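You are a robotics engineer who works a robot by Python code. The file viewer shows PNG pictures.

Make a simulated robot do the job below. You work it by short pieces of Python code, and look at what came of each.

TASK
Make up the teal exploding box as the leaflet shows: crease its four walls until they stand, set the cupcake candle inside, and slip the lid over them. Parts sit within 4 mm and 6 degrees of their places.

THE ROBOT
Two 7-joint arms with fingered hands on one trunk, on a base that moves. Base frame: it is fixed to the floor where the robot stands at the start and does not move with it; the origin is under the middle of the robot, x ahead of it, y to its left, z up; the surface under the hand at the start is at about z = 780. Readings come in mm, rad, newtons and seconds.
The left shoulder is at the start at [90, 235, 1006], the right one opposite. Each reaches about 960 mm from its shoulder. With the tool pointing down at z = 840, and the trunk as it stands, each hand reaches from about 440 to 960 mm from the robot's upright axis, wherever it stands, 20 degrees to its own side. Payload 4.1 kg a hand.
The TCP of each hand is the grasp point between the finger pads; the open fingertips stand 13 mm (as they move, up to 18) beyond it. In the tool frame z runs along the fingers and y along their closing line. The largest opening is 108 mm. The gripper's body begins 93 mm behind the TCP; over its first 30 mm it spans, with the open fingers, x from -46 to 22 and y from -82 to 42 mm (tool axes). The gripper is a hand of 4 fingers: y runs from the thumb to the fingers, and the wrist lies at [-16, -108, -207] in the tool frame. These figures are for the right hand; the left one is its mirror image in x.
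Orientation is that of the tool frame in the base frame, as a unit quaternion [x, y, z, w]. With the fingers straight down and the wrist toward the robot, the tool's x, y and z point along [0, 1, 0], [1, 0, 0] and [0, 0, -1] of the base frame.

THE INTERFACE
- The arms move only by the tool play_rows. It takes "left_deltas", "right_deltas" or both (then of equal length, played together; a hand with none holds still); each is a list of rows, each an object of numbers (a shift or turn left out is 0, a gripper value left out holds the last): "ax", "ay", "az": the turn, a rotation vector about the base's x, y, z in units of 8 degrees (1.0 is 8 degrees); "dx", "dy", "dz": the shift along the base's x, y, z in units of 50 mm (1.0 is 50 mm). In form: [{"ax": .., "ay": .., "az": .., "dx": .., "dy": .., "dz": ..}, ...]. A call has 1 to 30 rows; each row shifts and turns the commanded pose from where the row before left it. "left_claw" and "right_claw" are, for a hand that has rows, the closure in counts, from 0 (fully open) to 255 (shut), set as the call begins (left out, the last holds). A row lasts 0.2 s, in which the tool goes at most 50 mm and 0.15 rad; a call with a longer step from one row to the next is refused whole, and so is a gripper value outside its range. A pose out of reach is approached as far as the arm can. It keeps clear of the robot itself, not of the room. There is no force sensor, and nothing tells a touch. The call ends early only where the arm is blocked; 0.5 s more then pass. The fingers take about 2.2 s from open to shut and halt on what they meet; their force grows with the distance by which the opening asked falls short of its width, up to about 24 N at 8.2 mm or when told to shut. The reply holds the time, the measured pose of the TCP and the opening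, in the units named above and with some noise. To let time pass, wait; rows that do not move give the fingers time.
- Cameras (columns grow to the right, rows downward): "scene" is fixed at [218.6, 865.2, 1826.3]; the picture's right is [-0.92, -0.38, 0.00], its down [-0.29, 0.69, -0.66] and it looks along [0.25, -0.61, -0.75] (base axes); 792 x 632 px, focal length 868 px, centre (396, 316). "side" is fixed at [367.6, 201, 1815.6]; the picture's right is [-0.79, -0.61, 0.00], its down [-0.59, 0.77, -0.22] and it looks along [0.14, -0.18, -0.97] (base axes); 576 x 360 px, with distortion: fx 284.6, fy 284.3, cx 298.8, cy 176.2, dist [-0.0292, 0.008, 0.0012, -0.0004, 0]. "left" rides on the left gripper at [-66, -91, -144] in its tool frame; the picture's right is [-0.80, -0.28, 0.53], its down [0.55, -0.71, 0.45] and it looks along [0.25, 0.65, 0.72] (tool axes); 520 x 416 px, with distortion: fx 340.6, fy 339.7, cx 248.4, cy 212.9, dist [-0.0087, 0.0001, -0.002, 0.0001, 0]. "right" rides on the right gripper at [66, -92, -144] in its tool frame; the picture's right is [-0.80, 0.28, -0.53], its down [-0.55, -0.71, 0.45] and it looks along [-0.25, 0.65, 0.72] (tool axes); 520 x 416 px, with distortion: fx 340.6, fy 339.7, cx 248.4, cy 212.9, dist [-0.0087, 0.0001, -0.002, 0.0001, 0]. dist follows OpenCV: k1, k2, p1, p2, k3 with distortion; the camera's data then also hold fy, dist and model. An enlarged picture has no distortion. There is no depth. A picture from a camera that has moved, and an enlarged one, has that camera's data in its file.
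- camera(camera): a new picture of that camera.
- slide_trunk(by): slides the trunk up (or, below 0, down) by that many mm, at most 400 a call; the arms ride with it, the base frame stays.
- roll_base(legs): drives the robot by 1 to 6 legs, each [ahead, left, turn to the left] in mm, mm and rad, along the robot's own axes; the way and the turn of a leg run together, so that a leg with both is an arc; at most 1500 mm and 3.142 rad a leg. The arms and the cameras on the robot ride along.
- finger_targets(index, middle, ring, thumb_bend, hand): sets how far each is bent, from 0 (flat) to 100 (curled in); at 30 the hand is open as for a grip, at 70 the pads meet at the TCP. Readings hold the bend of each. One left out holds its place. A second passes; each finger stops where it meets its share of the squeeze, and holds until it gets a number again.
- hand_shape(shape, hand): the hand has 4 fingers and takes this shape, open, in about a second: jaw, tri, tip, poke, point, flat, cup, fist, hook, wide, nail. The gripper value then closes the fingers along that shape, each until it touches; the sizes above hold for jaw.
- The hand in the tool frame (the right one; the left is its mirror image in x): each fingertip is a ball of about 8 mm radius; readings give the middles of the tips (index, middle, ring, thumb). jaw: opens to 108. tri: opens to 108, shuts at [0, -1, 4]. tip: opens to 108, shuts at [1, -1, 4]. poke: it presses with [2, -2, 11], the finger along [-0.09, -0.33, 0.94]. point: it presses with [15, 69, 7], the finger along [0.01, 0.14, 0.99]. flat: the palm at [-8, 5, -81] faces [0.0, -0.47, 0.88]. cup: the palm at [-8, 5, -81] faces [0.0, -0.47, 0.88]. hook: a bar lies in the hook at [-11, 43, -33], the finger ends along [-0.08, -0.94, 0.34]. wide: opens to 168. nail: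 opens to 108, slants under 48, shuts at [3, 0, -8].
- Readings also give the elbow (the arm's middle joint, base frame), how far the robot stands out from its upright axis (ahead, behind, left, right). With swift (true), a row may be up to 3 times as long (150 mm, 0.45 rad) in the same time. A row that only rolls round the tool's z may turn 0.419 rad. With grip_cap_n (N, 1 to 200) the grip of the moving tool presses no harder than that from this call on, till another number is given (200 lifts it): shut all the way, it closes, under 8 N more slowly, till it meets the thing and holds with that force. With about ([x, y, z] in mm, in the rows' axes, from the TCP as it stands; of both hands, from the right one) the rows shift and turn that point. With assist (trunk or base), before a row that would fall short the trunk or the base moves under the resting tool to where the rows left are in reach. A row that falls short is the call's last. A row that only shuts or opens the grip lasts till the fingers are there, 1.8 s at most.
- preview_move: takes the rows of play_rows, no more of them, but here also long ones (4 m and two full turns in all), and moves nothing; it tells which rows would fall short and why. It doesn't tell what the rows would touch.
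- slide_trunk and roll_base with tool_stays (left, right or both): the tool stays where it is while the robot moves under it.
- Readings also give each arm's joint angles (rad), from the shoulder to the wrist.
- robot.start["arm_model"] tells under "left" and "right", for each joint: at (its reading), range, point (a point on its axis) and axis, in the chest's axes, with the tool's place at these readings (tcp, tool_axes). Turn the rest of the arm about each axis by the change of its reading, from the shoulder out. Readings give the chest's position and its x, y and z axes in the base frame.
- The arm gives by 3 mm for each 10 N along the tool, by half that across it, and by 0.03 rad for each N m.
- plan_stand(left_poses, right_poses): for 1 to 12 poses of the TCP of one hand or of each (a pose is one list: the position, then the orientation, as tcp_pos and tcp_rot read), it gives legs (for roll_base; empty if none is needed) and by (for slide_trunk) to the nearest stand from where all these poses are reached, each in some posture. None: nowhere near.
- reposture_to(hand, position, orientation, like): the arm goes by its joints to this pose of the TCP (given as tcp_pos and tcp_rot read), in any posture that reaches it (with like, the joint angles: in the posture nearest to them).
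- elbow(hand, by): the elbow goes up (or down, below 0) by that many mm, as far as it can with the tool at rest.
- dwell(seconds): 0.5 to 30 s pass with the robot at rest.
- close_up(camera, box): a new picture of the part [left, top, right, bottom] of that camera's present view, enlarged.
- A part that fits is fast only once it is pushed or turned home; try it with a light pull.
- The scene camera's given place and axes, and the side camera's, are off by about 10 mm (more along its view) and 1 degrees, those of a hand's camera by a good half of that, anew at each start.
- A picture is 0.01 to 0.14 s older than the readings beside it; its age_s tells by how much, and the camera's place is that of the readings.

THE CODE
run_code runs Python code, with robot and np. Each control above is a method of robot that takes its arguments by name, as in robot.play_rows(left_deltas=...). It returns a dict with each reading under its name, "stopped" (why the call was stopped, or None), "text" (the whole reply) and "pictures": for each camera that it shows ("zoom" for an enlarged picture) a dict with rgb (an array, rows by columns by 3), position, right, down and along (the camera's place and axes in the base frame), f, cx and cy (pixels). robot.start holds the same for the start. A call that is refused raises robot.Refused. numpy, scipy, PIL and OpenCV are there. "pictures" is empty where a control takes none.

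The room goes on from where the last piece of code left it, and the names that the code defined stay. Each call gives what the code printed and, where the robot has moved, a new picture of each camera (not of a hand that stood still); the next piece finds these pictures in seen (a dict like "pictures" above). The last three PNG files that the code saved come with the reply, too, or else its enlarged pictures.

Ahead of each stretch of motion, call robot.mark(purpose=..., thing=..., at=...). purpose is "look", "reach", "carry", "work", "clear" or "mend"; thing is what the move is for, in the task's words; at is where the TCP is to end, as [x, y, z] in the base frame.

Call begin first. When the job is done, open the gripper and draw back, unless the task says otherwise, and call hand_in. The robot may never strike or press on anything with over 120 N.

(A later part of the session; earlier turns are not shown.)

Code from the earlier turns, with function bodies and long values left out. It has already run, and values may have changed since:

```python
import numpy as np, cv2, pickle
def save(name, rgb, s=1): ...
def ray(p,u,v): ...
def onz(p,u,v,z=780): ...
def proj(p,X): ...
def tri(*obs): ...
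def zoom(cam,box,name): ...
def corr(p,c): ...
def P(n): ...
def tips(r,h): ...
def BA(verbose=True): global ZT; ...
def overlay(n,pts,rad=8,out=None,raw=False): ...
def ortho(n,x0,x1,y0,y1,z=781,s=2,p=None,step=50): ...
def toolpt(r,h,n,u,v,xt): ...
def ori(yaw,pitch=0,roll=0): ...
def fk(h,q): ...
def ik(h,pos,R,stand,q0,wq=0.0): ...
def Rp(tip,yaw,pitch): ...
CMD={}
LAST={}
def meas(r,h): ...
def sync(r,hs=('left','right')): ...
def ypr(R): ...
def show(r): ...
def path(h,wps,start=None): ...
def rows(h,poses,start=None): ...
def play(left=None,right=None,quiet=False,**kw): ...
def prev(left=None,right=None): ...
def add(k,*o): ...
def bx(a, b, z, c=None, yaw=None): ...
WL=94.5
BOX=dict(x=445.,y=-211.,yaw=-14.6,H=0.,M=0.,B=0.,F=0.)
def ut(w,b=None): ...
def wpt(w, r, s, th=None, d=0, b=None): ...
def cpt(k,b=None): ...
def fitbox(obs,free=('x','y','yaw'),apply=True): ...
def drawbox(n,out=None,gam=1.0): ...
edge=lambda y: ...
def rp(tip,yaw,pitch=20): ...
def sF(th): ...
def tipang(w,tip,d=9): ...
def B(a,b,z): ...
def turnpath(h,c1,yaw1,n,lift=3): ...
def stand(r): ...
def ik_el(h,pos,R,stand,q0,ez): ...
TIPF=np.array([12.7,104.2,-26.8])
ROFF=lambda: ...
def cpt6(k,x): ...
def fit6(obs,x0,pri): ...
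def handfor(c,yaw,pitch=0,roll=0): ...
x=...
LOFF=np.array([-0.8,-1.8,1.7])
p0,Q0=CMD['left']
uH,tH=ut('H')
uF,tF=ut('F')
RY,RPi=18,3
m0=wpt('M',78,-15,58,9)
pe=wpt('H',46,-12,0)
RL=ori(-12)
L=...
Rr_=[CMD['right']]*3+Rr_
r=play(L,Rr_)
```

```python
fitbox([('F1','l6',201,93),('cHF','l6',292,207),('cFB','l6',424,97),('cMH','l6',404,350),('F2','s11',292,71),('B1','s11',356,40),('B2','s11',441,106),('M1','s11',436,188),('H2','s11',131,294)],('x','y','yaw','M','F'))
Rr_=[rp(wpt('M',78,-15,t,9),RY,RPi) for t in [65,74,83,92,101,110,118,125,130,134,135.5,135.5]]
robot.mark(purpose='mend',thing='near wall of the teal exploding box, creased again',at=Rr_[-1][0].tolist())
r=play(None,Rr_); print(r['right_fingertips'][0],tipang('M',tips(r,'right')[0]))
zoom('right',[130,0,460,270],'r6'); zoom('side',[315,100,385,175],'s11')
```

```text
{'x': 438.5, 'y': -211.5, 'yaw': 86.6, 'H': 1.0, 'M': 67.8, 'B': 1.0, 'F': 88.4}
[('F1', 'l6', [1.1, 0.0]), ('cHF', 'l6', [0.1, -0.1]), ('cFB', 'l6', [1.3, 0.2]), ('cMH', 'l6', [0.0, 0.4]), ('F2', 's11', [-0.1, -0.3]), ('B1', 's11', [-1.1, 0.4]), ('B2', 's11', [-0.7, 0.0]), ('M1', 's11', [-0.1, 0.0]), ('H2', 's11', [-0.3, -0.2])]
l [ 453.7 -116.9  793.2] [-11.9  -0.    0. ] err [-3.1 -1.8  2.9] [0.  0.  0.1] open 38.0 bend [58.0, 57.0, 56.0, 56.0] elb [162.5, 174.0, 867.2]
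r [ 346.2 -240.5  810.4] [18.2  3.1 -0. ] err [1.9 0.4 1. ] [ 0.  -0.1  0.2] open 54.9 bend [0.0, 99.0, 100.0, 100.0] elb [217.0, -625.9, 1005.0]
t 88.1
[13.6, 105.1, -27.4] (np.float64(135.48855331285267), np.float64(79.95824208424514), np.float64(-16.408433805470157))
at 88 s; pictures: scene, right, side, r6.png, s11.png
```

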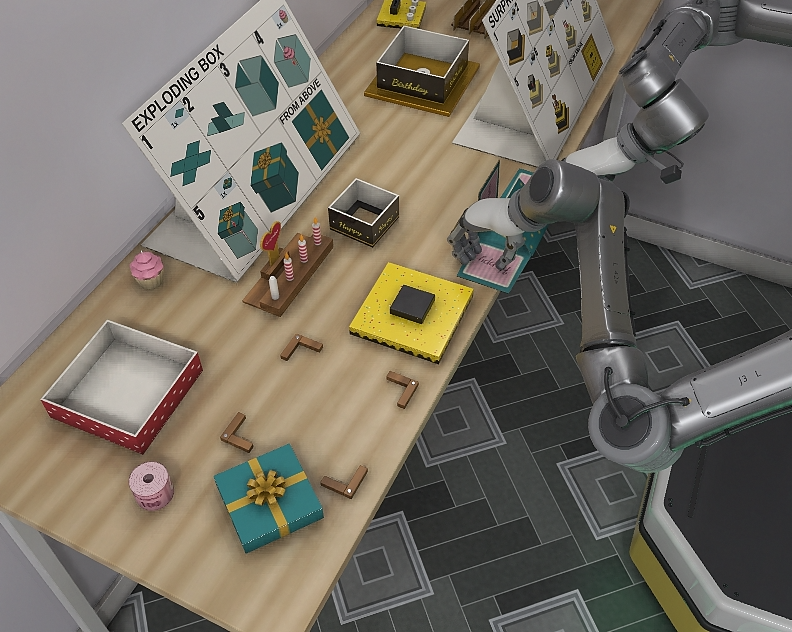

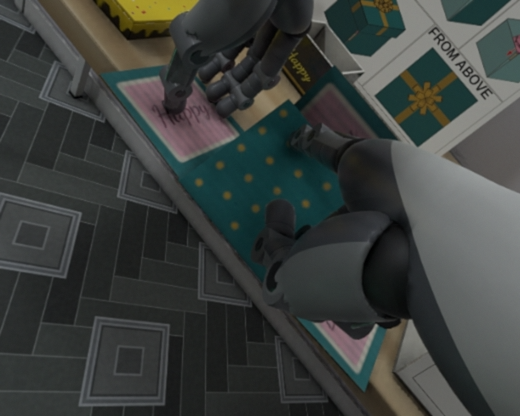

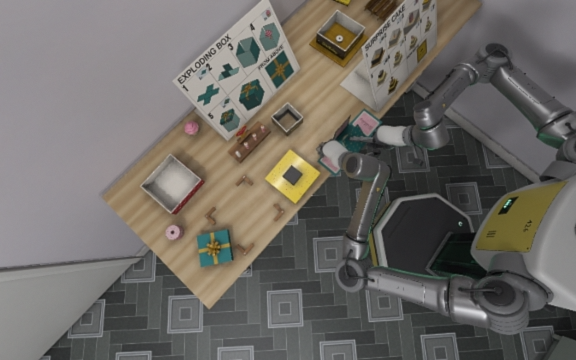

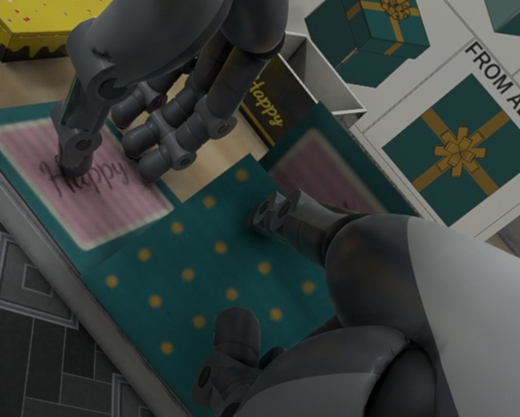

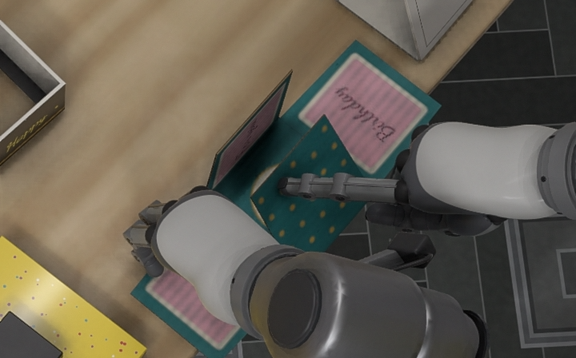

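```python
BOX['M']=133
fitbox([('M2','r6',249,153),('M1','s11',325,113),('M2','s11',251,198),('cMH','r6',82,274)],('M',))
Rr_=[rp(wpt('M',78,-15,t,9),RY,RPi) for t in [131,123,114,105,96,88,80]]
r=play(None,Rr_); print(tipang('M',tips(r,'right')[0]))
zoom('right',[130,0,460,270],'r6'); zoom('side',[315,100,385,175],'s11')
```

```text
{'x': 438.5, 'y': -211.5, 'yaw': 86.6, 'H': 1.0, 'M': 133.5, 'B': 1.0, 'F': 88.4}
[('M2', 'r6', [-0.9, -0.4]), ('M1', 's11', [-0.6, 1.6]), ('M2', 's11', [0.2, 0.2]), ('cMH', 'r6', [-1.3, 0.5])]
l [ 453.6 -116.9  793.2] [-11.9  -0.    0. ] err [-3.2 -1.8  2.9] [0.  0.  0.1] open 38.0 bend [58.0, 57.0, 56.0, 56.0] elb [161.3, 174.8, 866.5]
r [ 275.9 -236.6  826.2] [18.1  3.2  0.1] err [3.2 0.1 2.7] [ 0.1 -0.2  0.1] open 53.7 bend [0.0, 99.0, 100.0, 100.0] elb [224.0, -615.1, 1001.8]
t 90.0
(np.float64(81.26477765502396), np.float64(80.368493151099), np.float64(-15.337686979459205))
at 90 s; pictures: scene, right, side, r6.png, s11.png
```

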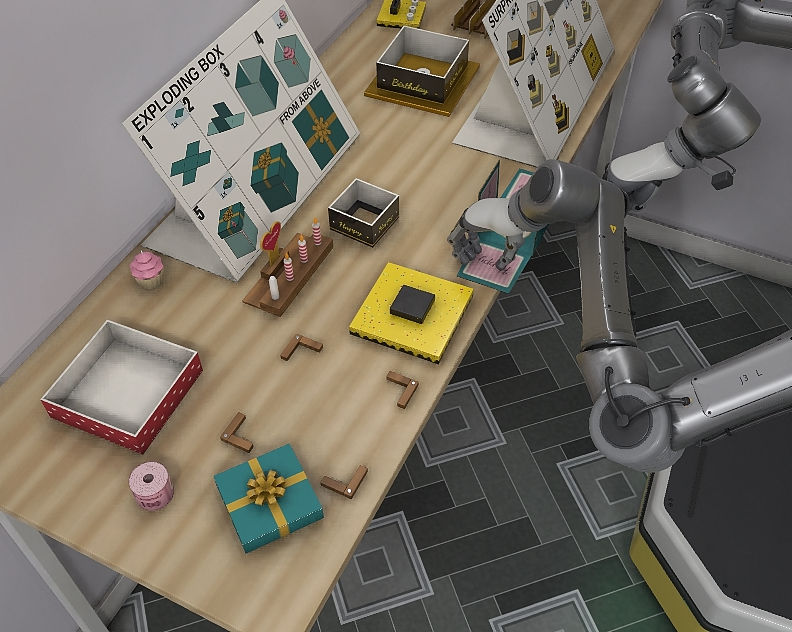

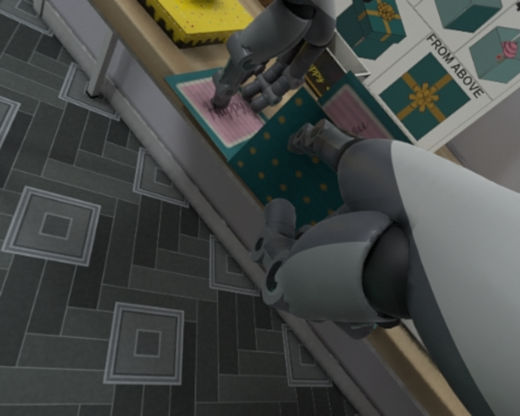

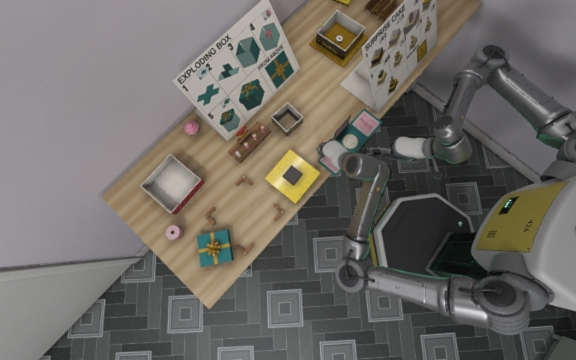

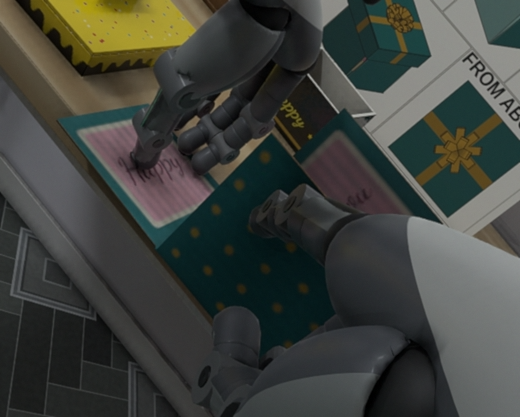

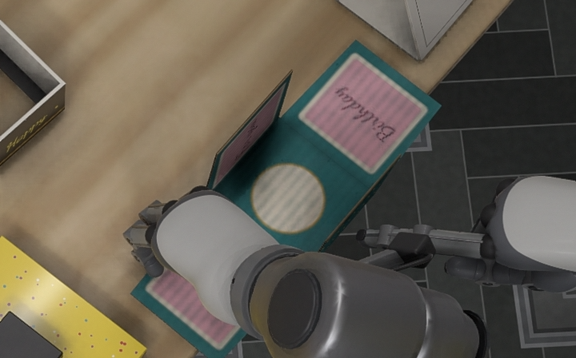

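```python
zoom('side',[335,112,385,162],'s12'); zoom('left',[300,150,520,416],'l6')
BOX['M']=92; save('a.png',drawbox('s12',gam=0.7))
```

```text
at 90 s; pictures: s12.png, l6.png, a.png
```

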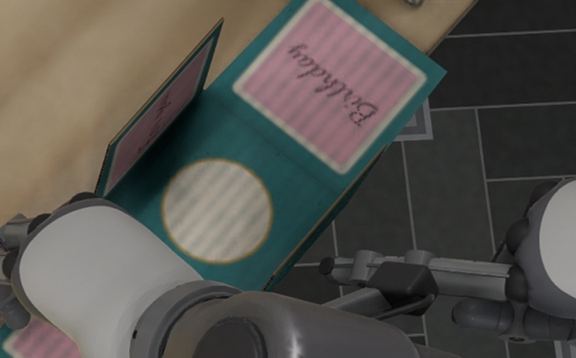

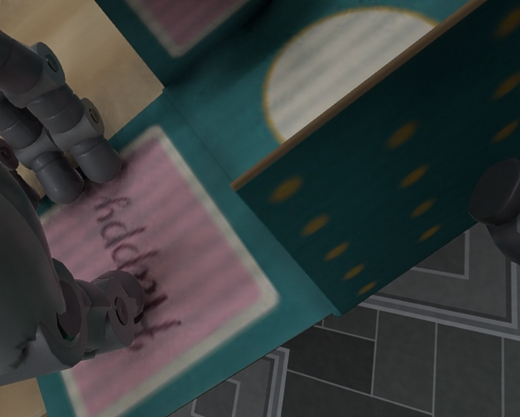

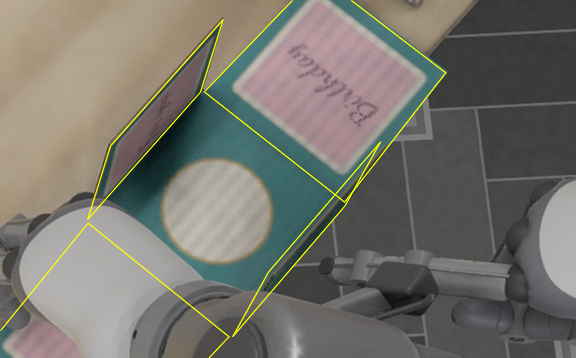

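```python
fitbox([('M2','l6',233,188),('M1','s12',389,145),('M2','s12',272,276),('cMH','l6',338,316),('cHF','l6',163,90),('F2','s12',222,18),('F1','s12',109,145)],('M','F'))
```

```text
{'x': 438.5, 'y': -211.5, 'yaw': 86.6, 'H': 1.0, 'M': 90.0, 'B': 1.0, 'F': 88.0}
[('M2', 'l6', [2.6, -0.9]), ('M1', 's12', [-1.9, 0.4]), ('M2', 's12', [0.7, -0.0]), ('cMH', 'l6', [1.2, -1.6]), ('cHF', 'l6', [1.3, -1.3]), ('F2', 's12', [-0.2, 0.3]), ('F1', 's12', [0.0, -0.1])]
at 90 s; pictures: none, as the robot has not moved
```

```python
o,d=ray(P('c3'),541,178); q=o+d*(-379-o[1])/d[1]; print('leaflet edge pt',q,'bottom',onz(P('c3'),737,613,783))
lb=np.array([421,-375.5,783.]); lu=(q-lb)/np.linalg.norm(q-lb); lr=np.array([-0.035,-1,0]); ln=np.cross(lu,lr); print(lu)
def seg(a,b,r,n): return [(np.array(a)+(np.array(b)-np.array(a))*i/(n-1),r) for i in range(n)]
BODY=[((-13,5,-102),28),((-13,-30,-130),32),((-16,-70,-165),36),((-16,-108,-207),52),((66,-104,-160),24),((5,-30,-100),20)]
POINT=seg((6,28,-82),(11,69,-57),11,5)+seg((11,69,-57),(12,90,-40),10,3)+[((12.7,104.2,-26.8),8)]+seg((11,34,-28),(11,12,-35),10,3)+seg((11,12,-35),(11,-18,-57),13,3)+seg((-12,38,-88),(-11,20,-42),11,4)+seg((-32,33,-92),(-29,15,-47),11,4)+BODY
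def spheres(h,pose,model):
    C=np.array([m[0] for m in model],float); r=np.array([m[1] for m in model],float)
    if h=='left': C[:,0]*=-1
    return pose[0]+pose[1].apply(C),r
def drect(C,o,a,b,la,lb_):
    v=C-o; s=np.clip(v@a,*la); t=np.clip(v@b,*lb_); return np.linalg.norm(v-np.outer(s,a)-np.outer(t,b),axis=1)
def dwall(C,w,th=None,b=None):
    o=wpt(w,0,0,th,b=b); a=(wpt(w,1,0,th,b=b)-o); t=ut(w,b)[1]; v=C-o; s=np.clip(v@a,0,WL); hw=48.5-4*s/WL; tt=np.clip(v@t,-hw,hw)
    return np.linalg.norm(v-np.outer(s,a)-np.outer(tt,t),axis=1)-0.8
def dtable(C):
    dx=np.maximum(edge(C[:,1])-C[:,0],0); dz=np.maximum(np.maximum(C[:,2]-780,745-C[:,2]),0); return np.hypot(dx,dz)
def clear(h,pose,model,walls='HMBF',ths={},b=None,skip=()):
    C,r=spheres(h,pose,model); r=r.copy(); out={}
    for w in walls:
        d=dwall(C,w,ths.get(w),b)-r; out[w]=(round(float(d.min())),int(d.argmin()))
    d=dtable(C)-r; out['tab']=(round(float(d.min())),int(d.argmin()))
    d=drect(C,lb,lu,lr,(0,350),(0,400))-r; out['leaf']=(round(float(d.min())),int(d.argmin()))
    return out
bb=dict(BOX,x=430.5)
def Bfold(t,b=None):
    return Rp(wpt('B',78,np.interp(t,[12,45,110],[-37,-18,10]),t,9,b=b),np.interp(t,[25,110],[35,51]),np.interp(t,[0,90],[18,14]))
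for t in [-8,0,12,25,40,55,70,85,100,115,128,138]: print(t,clear('right',Bfold(t,bb),POINT,'MFB',{'B':max(t,0)},bb))
TIPL=TIPF*[-1,1,1]
def Lp(tip,yaw,pitch): R=ori(yaw,pitch); return np.array(tip)-R.apply(TIPL),R
tp=np.r_[(wpt('H',-41,-3,0))[:2],790]; pl=Lp(tp,BOX['yaw']-180,-12); print(tp,pl[0],clear('left',pl,POINT,'MFHB',{'B':138}))
```

```text
leaflet edge pt [ 545.3 -379.   998.4] bottom [ 423.  -375.5  783. ]
[ 0.5 -0.   0.9]
-8 {'M': (72, 8), 'F': (109, 8), 'B': (2, 7), 'tab': (6, 8), 'leaf': (49, 7)}
0 {'M': (72, 8), 'F': (109, 8), 'B': (-5, 7), 'tab': (6, 8), 'leaf': (45, 8)}
12 {'M': (72, 8), 'F': (109, 8), 'B': (-4, 7), 'tab': (8, 8), 'leaf': (44, 8)}
25 {'M': (71, 8), 'F': (102, 8), 'B': (-5, 7), 'tab': (19, 8), 'leaf': (46, 8)}
40 {'M': (66, 8), 'F': (91, 8), 'B': (-1, 7), 'tab': (36, 8), 'leaf': (54, 8)}
55 {'M': (58, 8), 'F': (78, 8), 'B': (0, 8), 'tab': (47, 9), 'leaf': (60, 22)}
70 {'M': (50, 8), 'F': (63, 8), 'B': (0, 8), 'tab': (52, 9), 'leaf': (56, 22)}
85 {'M': (41, 7), 'F': (48, 8), 'B': (0, 8), 'tab': (55, 9), 'leaf': (50, 22)}
100 {'M': (35, 6), 'F': (38, 8), 'B': (0, 8), 'tab': (55, 9), 'leaf': (45, 22)}
115 {'M': (29, 4), 'F': (34, 8), 'B': (0, 8), 'tab': (50, 9), 'leaf': (48, 22)}
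128 {'M': (18, 9), 'F': (34, 8), 'B': (0, 8), 'tab': (43, 9), 'leaf': (57, 22)}
138 {'M': (12, 10), 'F': (33, 8), 'B': (0, 8), 'tab': (35, 9), 'leaf': (65, 22)}
[ 442.1 -202.7  790. ] [461.1 -96.2 785.5] {'M': (43, 7), 'F': (9, 19), 'H': (13, 9), 'B': (12, 4), 'tab': (2, 8), 'leaf': (166, 8)}
at 90 s; pictures: none, as the robot has not moved
```

```python
YL=BOX['yaw']-180; p0=CMD['left'][0]; LOFF=np.array([-1.5,-2.0,1.7])
def lp(tip,yaw,pitch): p,R=Lp(tip,yaw,pitch); return (p-LOFF,R)
hov=lp(tp+uH*42+[0,0,60],YL,-12)
L=path('left',[(p0+[0,2,14],None,8),(p0+[2,22,36],ori(-30),22),(*hov,22,8)])
Rr_=path('right',[(*rp((345,-250,850),24,7),25,5),(*rp((345,-335,810),32,15),25,5),(*rp((355,-360,766),35,18),20)])
prev(L,Rr_); print(hov[0])
robot.mark(purpose='reach',thing='base of the teal exploding box, to hold it down',at=(pl[0]).tolist())
r=play(L,Rr_,quiet=True)
r=robot.hand_shape(shape='point',hand='left'); r=robot.finger_targets(index=0,hand='left'); show(r); print(r['left_fingertips'])
```

```text
left every row is in reach
left fingertips at the last pose, as now bent (base frame): [[454.0, -78.0, 835.0], [471.0, -80.0, 835.0], [490.0, -83.0, 839.0], [466.0, -31.0, 848.0]]
right every row is in reach
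right fingertips at the last pose, as now bent (base frame): [[355.0, -360.0, 767.0], [274.0, -446.0, 764.0], [278.0, -462.0, 770.0], [302.0, -399.0, 747.0]]
[465.1 -52.3 843.8]
l [464.5 -54.9 845.8] [-93.3 -11.8  -0. ] err [-0.6 -2.6  2. ] [-0.2  0.   0.1] open 44.7 bend [10.0, 99.0, 100.0, 99.0] elb [209.7, 209.5, 995.0]
r [ 288.3 -421.   708.8] [34.9 18.   0.1] err [1.1 2.1 1. ] [ 0.   0.  -0.1] open 53.7 bend [0.0, 99.0, 100.0, 100.0] elb [6.6, -799.4, 1002.4]
t 96.2
[[-10.9, 91.3, -13.9], [10.9, -8.3, -60.2], [26.3, -10.5, -67.2], [-10.9, 33.9, -29.3]]
at 96 s; pictures: scene, right, left, side
```

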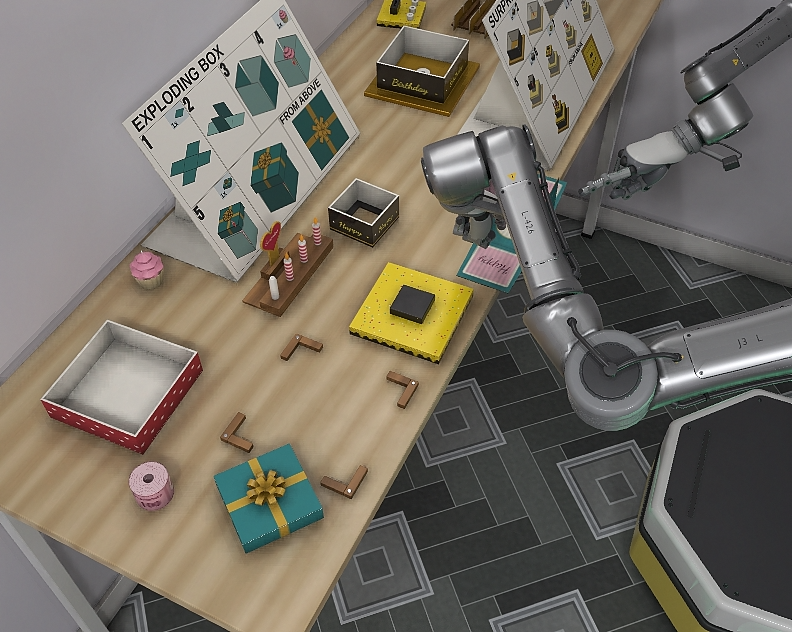

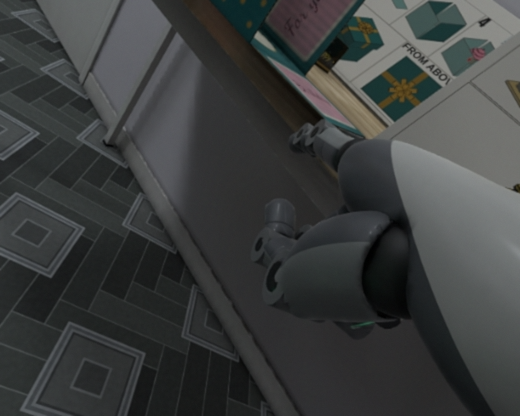

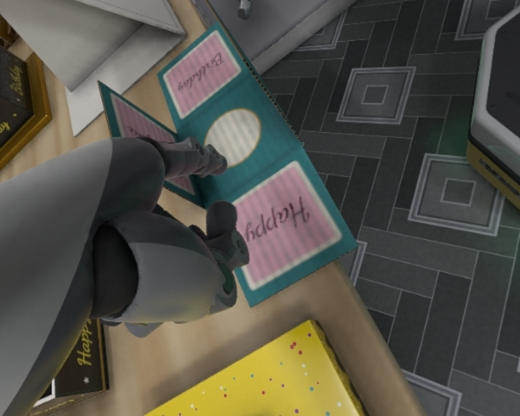

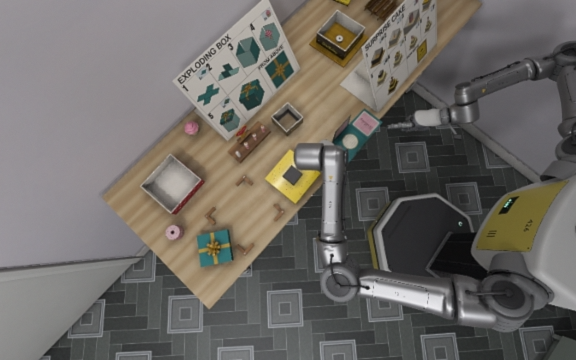

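```python
LOFF=np.array([-0.8,-2.4,1.9])
L=path('left',[(*lp(tp+uH*14+[0,0,24],YL,-12),12),(*lp(tp+[0,0,6],YL,-12),7)])
r=play(L,quiet=True); print(r['left_fingertips'][0],tips(r,'left')[0],meas(r,'left')[0]-CMD['left'][0])
TIPL=np.array([-12.5,106.5,-29.3])
L=path('left',[(*lp(tp+[0,0,-2.5],YL,-12),2.5)])
r=play(L); print(r['left_fingertips'][0],tips(r,'left')[0])
zoom('side',[315,100,390,175],'s11'); zoom('left',[80,0,400,330],'l6')
```

```text
[-12.9, 103.3, -27.0] [ 442.5 -201.9  796. ] [-0.3 -2.4  1.2]
l [460.4 -93.5 782.5] [-93.5 -11.3   0. ] err [-1.5 -2.5  3.4] [-0.7  0.  -0.1] open 54.5 bend [0.0, 99.0, 100.0, 99.0] elb [213.0, 184.2, 956.7]
r [ 288.1 -421.2  708.7] [35.1 18.1  0.1] err [0.9 1.9 0.9] [ 0.1 -0.1  0.1] open 53.7 bend [0.0, 99.0, 100.0, 100.0] elb [5.6, -798.7, 1003.0]
t 99.8
[-12.9, 103.3, -27.0] [ 441.1 -199.1  788.8]
at 100 s; pictures: scene, left, side, s11.png, l6.png
```

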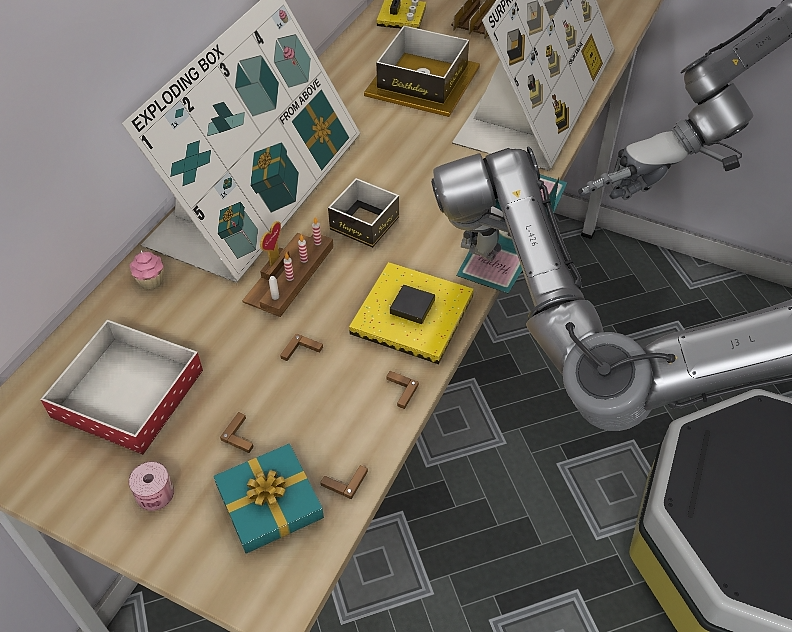

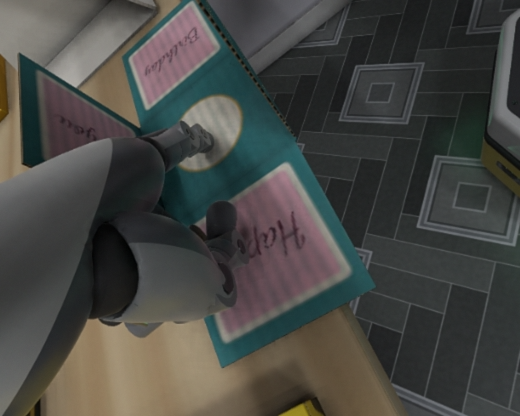

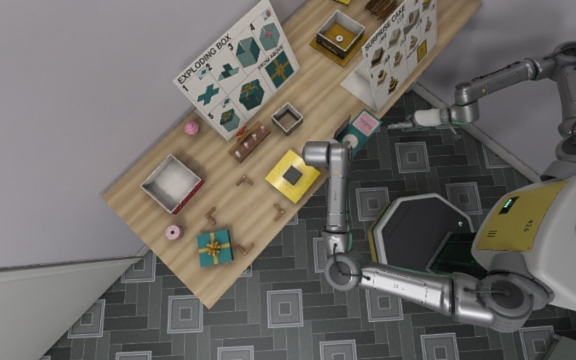

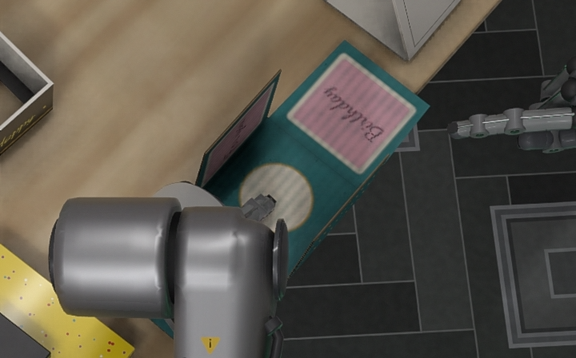

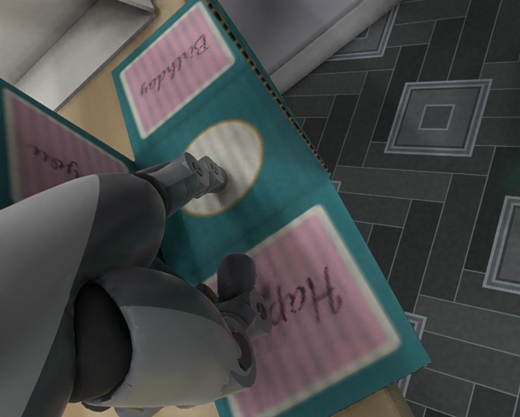

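```python
p0,Q0=CMD['left']
L=[(p0+[0,0,-2],Q0),(p0+[-4,0,-2.5],Q0),(p0+[-8,0.3,-2.5],Q0),(p0+[-11,0.5,-2.5],Q0)]
robot.mark(purpose='work',thing='teal exploding box, slid to the edge',at=L[-1][0].tolist())
r=play(L); print(r['left_fingertips'][0],tips(r,'left')[0])
zoom('side',[315,100,390,175],'s11'); zoom('left',[80,0,400,380],'l6'); zoom('right',[190,0,400,170],'r6')
```

```text
l [449.8 -93.8 779.4] [-93.2 -11.5   0. ] err [-1.1 -3.3  2.8] [-0.5  0.   0.2] open 57.0 bend [0.0, 99.0, 100.0, 99.0] elb [206.3, 192.3, 952.4]
r [ 288.2 -421.2  708.9] [35.1 18.1  0.1] err [1.  1.9 1.1] [ 0.1 -0.1  0.1] open 53.7 bend [0.0, 99.0, 100.0, 100.0] elb [3.9, -799.4, 1001.4]
t 101.1
[-16.2, 105.0, -29.8] [ 427.5 -201.5  787.7]
at 101 s; pictures: scene, left, side, s11.png, l6.png, r6.png
```

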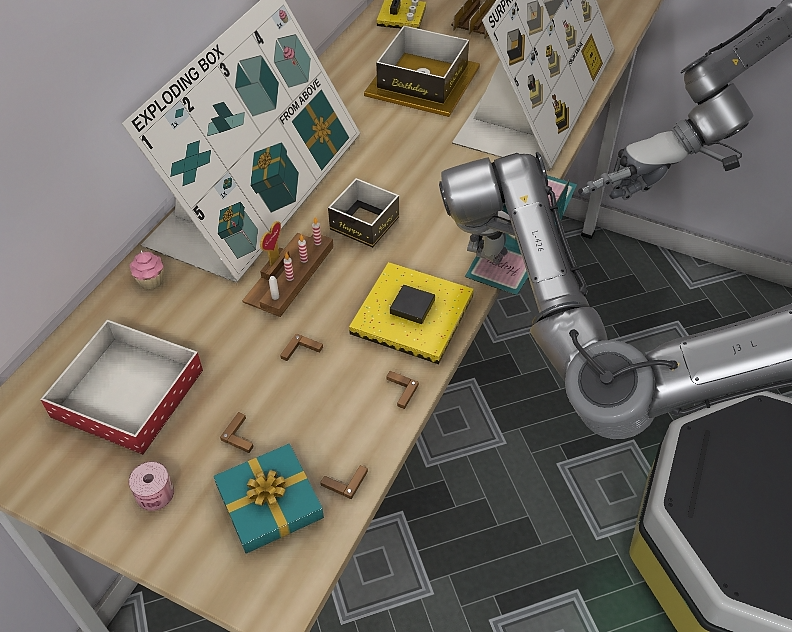

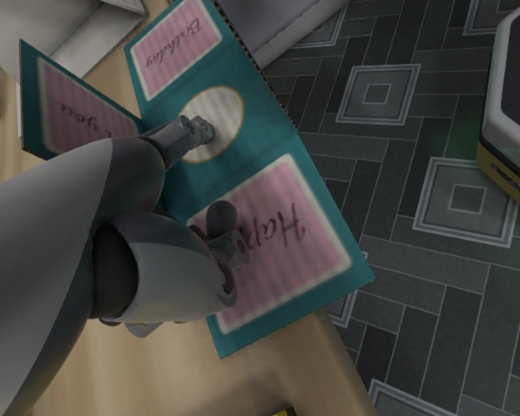

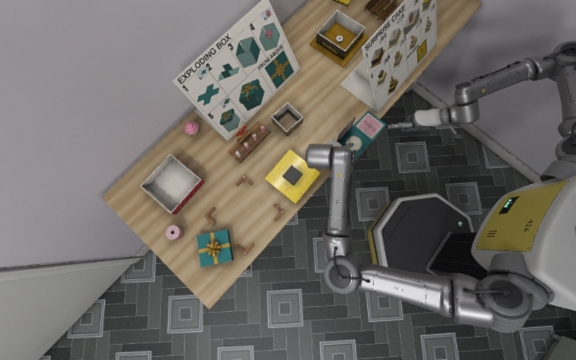

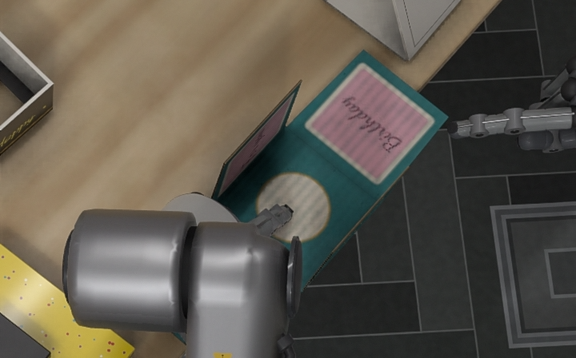

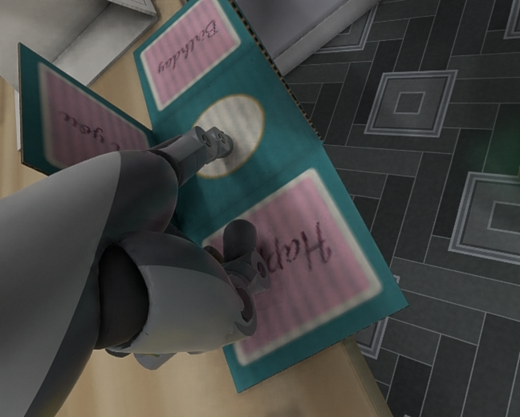

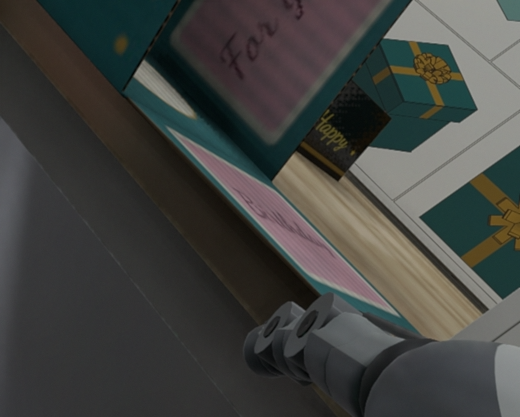

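```python
BOX.update(x=425,y=-214,H=0,B=0)
fitbox([('B1','s11',363,50),('B2','s11',447,116),('F2','s11',301,80),('F1','s11',224,166),('H1','l6',409,307),('H2','l6',238,393),('F2','l6',18,42),('F1','l6',21,163),('cBM','r6',124,95),('cFB','r6',274,178)],('x','y','yaw','F'))
print('centre inside edge',BOX['x']-edge(BOX['y']))
for w,s in(('B',-37),('B',-30),('H',37),('H',30)):
    q=wpt(w,78,s,0); print(w,s,q,edge(q[1])-q[0])
print(cpt('B2'),tips(LAST['r'],'right')[0])
```

```text
{'x': 423.4, 'y': -214.3, 'yaw': 85.5, 'H': 0, 'M': 90.0, 'B': 0, 'F': 89.2}
[('B1', 's11', [-0.5, 0.5]), ('B2', 's11', [-0.2, 1.5]), ('F2', 's11', [0.5, 0.2]), ('F1', 's11', [0.7, -2.2]), ('H1', 'l6', [-0.4, -0.4]), ('H2', 'l6', [0.4, 0.4]), ('F2', 'l6', [-0.4, 0.4]), ('F1', 'l6', [0.7, 0.2]), ('cBM', 'r6', [0.7, -0.1]), ('cFB', 'r6', [-0.7, 2.5])]
centre inside edge 13.587351975449451
B -37 [ 376.4 -339.   781. ] 23.468401514465654
B -30 [ 383.4 -339.5  781. ] 16.44603807079892
H 37 [396.7 -83.8 781. ] 23.593308081969894
H 30 [403.7 -84.3 781. ] 16.57094463830316
[ 367.6 -354.8  781. ] [ 353.9 -358.3  766.9]
at 101 s; pictures: none, as the robot has not moved
```

```python
p0,Q0=CMD['left']
L=[(p0+[1.5,0,-2],Q0),(p0+[4,0,-4],Q0),(p0+[4,0,-4],Q0)]
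ROFF=lambda:np.array([1.0,1.0,0.8])
b2=wpt('B',80,-29,0); b2[2]=759
Rr_=path('right',[(*rp(b2+[-12,-8,0],35,18),12),(*rp(b2,35,18),8)])
print(b2,edge(b2[1])-b2[0])
robot.mark(purpose='reach',thing='third wall of the teal exploding box',at=Rr_[-1][0].tolist())
r=play(L,Rr_); print(r['left_fingertips'][0],tips(r,'left')[0],tips(r,'right')[0])
zoom('side',[315,100,390,175],'s11')
```

```text
[ 384.2 -341.6  759. ] 15.441867460573576
l [453.4 -93.1 776.1] [-93.6 -10.3   0. ] err [-1.5 -2.6  3.5] [-1.7  0.1 -0.2] open 57.0 bend [0.0, 99.0, 100.0, 99.0] elb [206.4, 189.5, 950.0]
r [ 318.4 -404.3  700.7] [35.  18.   0.1] err [2.3 0.8 0.2] [0.1 0.1 0. ] open 53.7 bend [0.0, 99.0, 100.0, 100.0] elb [31.4, -784.1, 986.1]
t 102.4
[-13.8, 105.9, -30.3] [ 432.8 -201.6  786.9] [ 384.4 -341.5  758.4]
at 102 s; pictures: scene, right, left, side, s11.png
```

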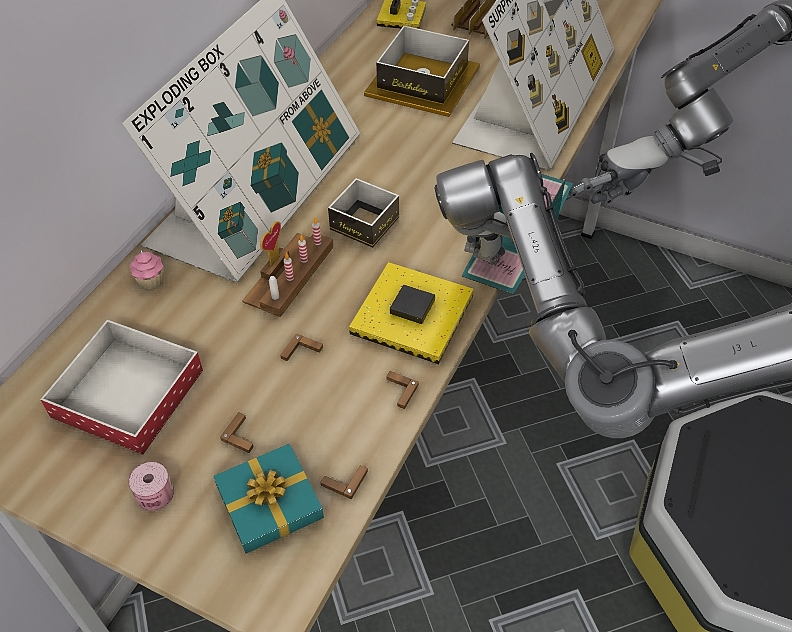

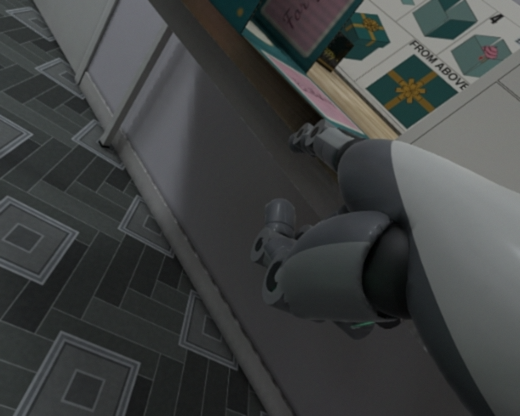

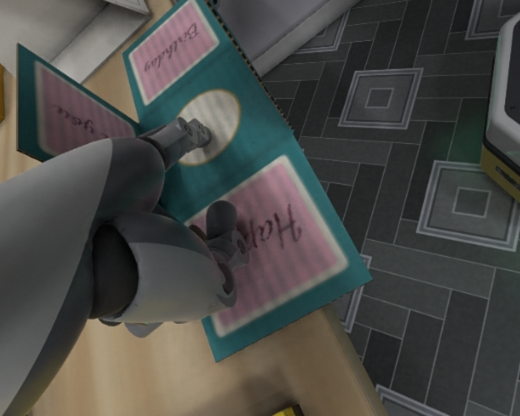

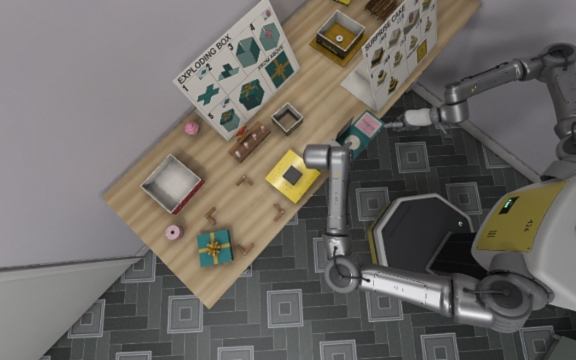

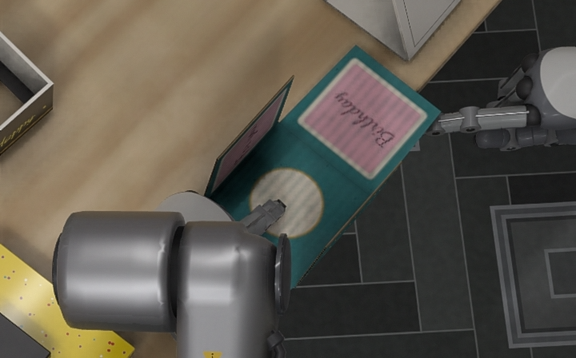

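```python
fitbox([('B1','s11',356,45),('B2','s11',440,110),('F2','s11',293,76),('F1','s11',217,160)],('x','y','yaw'))
print('centre inside edge',BOX['x']-edge(BOX['y']))
def Bfold(t):
    return rp(wpt('B',np.interp(t,[0,50],[80,78]),np.interp(t,[12,45,110],[-33.5,-18,10]),t,9),np.interp(t,[25,110],[35,51]),np.interp(t,[0,90],[18,14]))
q=wpt('B',80,-33.5,0); print(q,edge(q[1])-q[0])
Rr_=[Bfold(t) for t in [-4,2,8,14,21,28,35,42,49]]
prev(None,Rr_+[Bfold(t) for t in range(57,141,8)])
robot.mark(purpose='work',thing='third wall of the teal exploding box',at=Bfold(137)[0].tolist())
r=play(None,Rr_); print(tipang('B',tips(r,'right')[0]),r['left_fingertips'][0])
zoom('side',[315,100,390,175],'s11'); zoom('right',[130,0,460,270],'r6')
```

```text
{'x': 429.5, 'y': -214.6, 'yaw': 86.3, 'H': 0, 'M': 90.0, 'B': 0, 'F': 89.2}
[('B1', 's11', [-1.5, 0.1]), ('B2', 's11', [-0.6, 1.0]), ('F2', 's11', [0.8, -0.4]), ('F1', 's11', [1.2, -0.5])]
centre inside edge 19.660187621884575
[ 387.6 -342.2  781. ] 12.01805964239054
right every row is in reach
right fingertips at the last pose, as now bent (base frame): [[439.0, -215.0, 841.0], [385.0, -320.0, 847.0], [394.0, -334.0, 853.0], [398.0, -268.0, 827.0]]
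l [454.  -93.5 776. ] [-93.6 -10.2   0. ] err [-0.9 -3.   3.4] [-1.8  0.1 -0.2] open 56.5 bend [0.0, 99.0, 100.0, 99.0] elb [208.4, 192.2, 954.2]
r [ 342.7 -391.9  780.9] [39.5 15.9  0. ] err [ 1.1 -0.6  1.9] [ 0.  -0.  -0.1] open 56.9 bend [0.0, 99.0, 100.0, 100.0] elb [68.8, -781.4, 1057.3]
t 104.7
(np.float64(50.578269942290184), np.float64(81.44607067612024), np.float64(-15.065701526170065)) [-13.0, 106.6, -28.6]
at 105 s; pictures: scene, right, side, s11.png, r6.png
```

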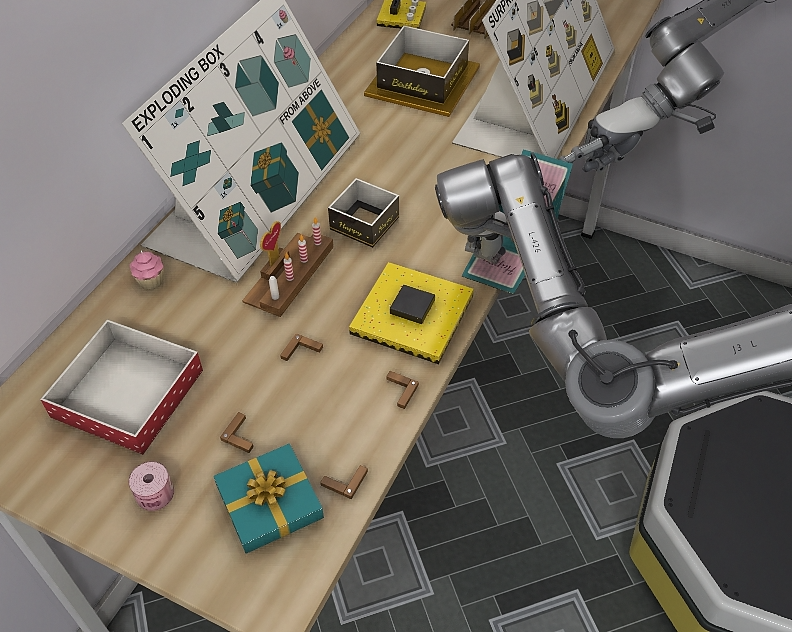

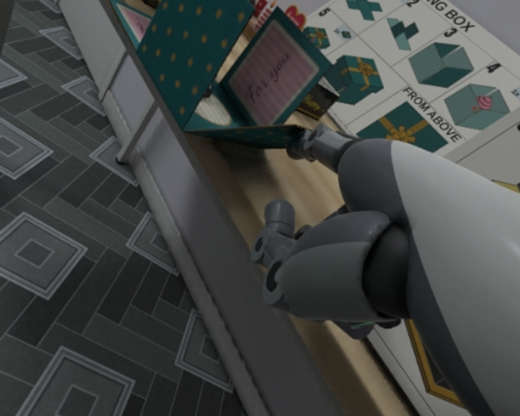

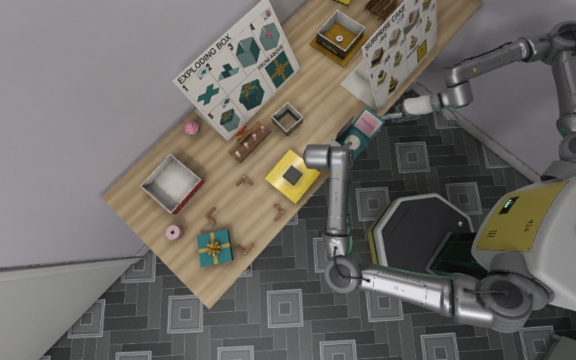

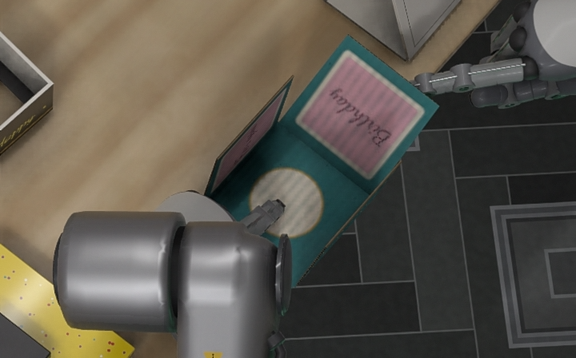

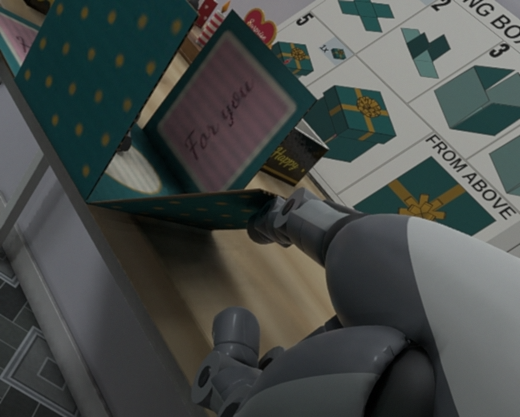

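```python
Rr_=[Bfold(t) for t in [57,65,73,81,88,95,102,109,116,123,129,133,135.5,135.5]]
r=play(None,Rr_); print(tipang('B',tips(r,'right')[0]),r['left_fingertips'][0],r['right_fingertips'][0])
zoom('side',[325,110,385,165],'s11'); zoom('right',[130,0,460,270],'r6'); zoom('left',[0,0,340,270],'l6')
```

```text
l [454.2 -93.2 776. ] [-93.6 -10.3   0. ] err [-0.7 -2.7  3.4] [-1.7  0.1 -0.2] open 56.5 bend [0.0, 99.0, 100.0, 99.0] elb [207.3, 194.3, 947.2]
r [ 390.8 -298.8  792.9] [51.  14.1  0.4] err [ 2.1 -0.3  2.8] [0.3 0.2 0.1] open 59.8 bend [0.0, 99.0, 100.0, 100.0] elb [164.2, -714.1, 1066.8]
t 108.9
(np.float64(131.9454774455539), np.float64(89.25853154670848), np.float64(8.26315492695261)) [-13.0, 106.6, -28.6] [18.1, 108.8, -34.9]
at 109 s; pictures: scene, right, side, s11.png, r6.png, l6.png
```

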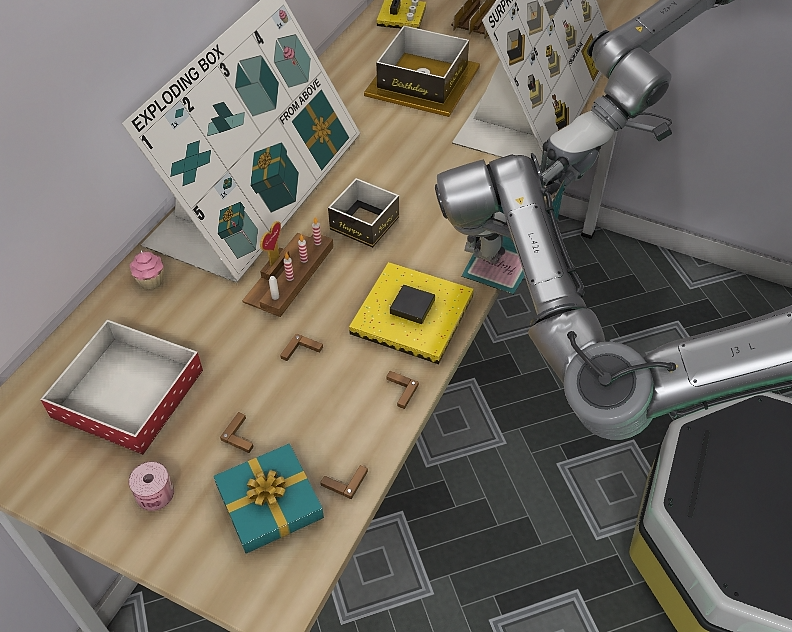

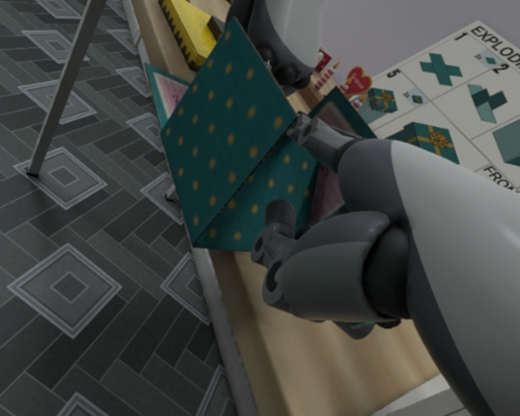

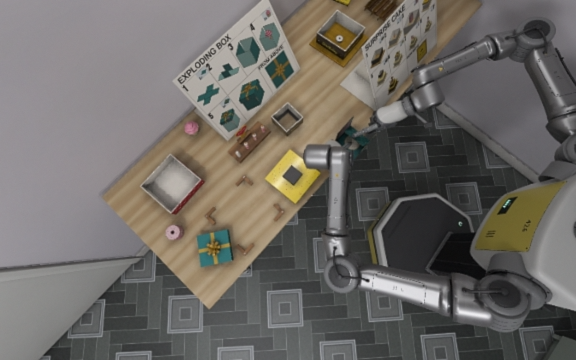

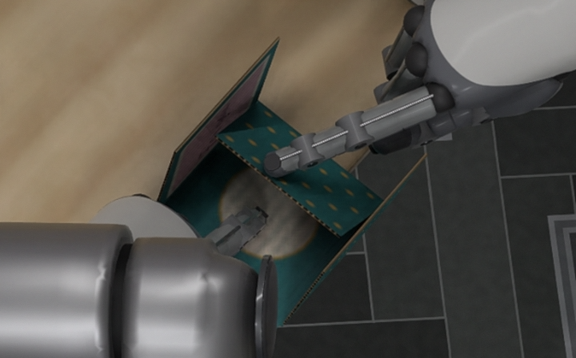

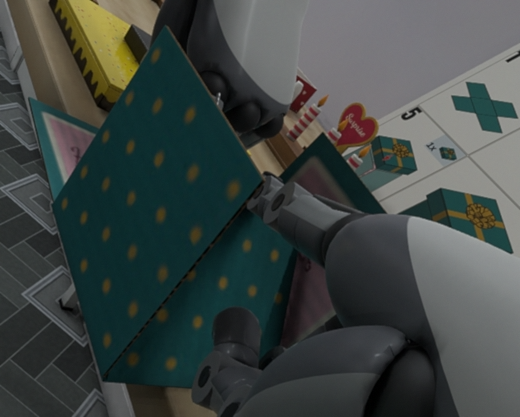

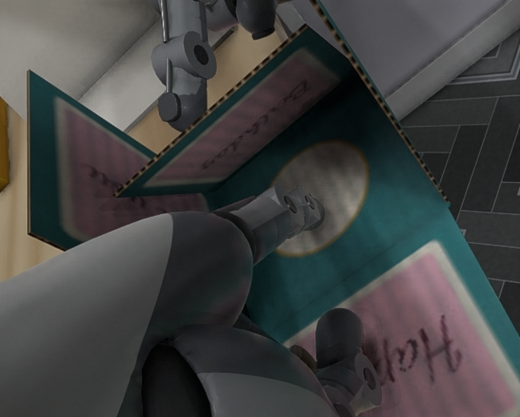

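```python
BOX['B']=131
fitbox([('B1','l6',114,195),('B2','l6',305,24),('B1','s11',218,136),('B2','s11',340,236),('F2','s11',279,37),('F1','s11',175,150),('F2','l6',28,70),('F1','l6',29,234),('M1','s11',426,148),('M1','r6',263,178),('M2','r6',166,26),('cBM','r6',103,380),('cMH','r6',52,204),('H1','r6',28,98),('cMH','l6',449,203)],('x','y','yaw','B','F','M'))
print(tipang('B',tips(LAST['r'],'right')[0]))
```

```text
{'x': 429.9, 'y': -214.9, 'yaw': 86.7, 'H': 0, 'M': 89.2, 'B': 133.0, 'F': 88.7}
[('B1', 'l6', [-0.1, -0.7]), ('B2', 'l6', [0.2, -1.5]), ('B1', 's11', [-2.0, 1.0]), ('B2', 's11', [0.1, 0.6]), ('F2', 's11', [-0.6, -0.6]), ('F1', 's11', [0.6, 0.5]), ('F2', 'l6', [-2.2, -0.6]), ('F1', 'l6', [-0.4, -1.6]), ('M1', 's11', [0.8, 2.1]), ('M1', 'r6', [2.2, -0.1]), ('M2', 'r6', [1.8, -0.5]), ('cBM', 'r6', [2.7, -1.8]), ('cMH', 'r6', [2.0, -1.1]), ('H1', 'r6', [0.9, -1.7]), ('cMH', 'l6', [-0.0, -1.4])]
(np.float64(132.02653272249356), np.float64(89.35950404183059), np.float64(7.824153103262071))
at 109 s; pictures: none, as the robot has not moved
```

```python
p0,Q0=CMD['right']; dv=wpt('B',84,8,135.5,9)-wpt('B',89,8,132.0,9); print(dv)
r=play(None,[(p0+dv*0.5,Q0),(p0+dv,Q0),(p0+dv,Q0)]); print(tipang('B',tips(r,'right')[0]),r['right_fingertips'][0])
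zoom('side',[325,110,385,165],'s11'); zoom('left',[0,0,340,270],'l6')
```

```text
[ 0.   0.7 -6.9]
l [454.3 -93.2 776.1] [-93.6 -10.2   0. ] err [-0.6 -2.7  3.5] [-1.8  0.1 -0.2] open 56.5 bend [0.0, 99.0, 100.0, 99.0] elb [207.3, 194.3, 947.2]
r [ 389.9 -297.   784.9] [51.  14.   0.3] err [1.1 0.7 1.7] [0.2 0.2 0.1] open 61.2 bend [0.0, 99.0, 100.0, 100.0] elb [165.6, -714.0, 1061.6]
t 110.9
(np.float64(133.48745118591341), np.float64(81.97189333287416), np.float64(18.83240875723398)) [5.4, 111.9, -35.7]
at 111 s; pictures: scene, right, side, s11.png, l6.png
```

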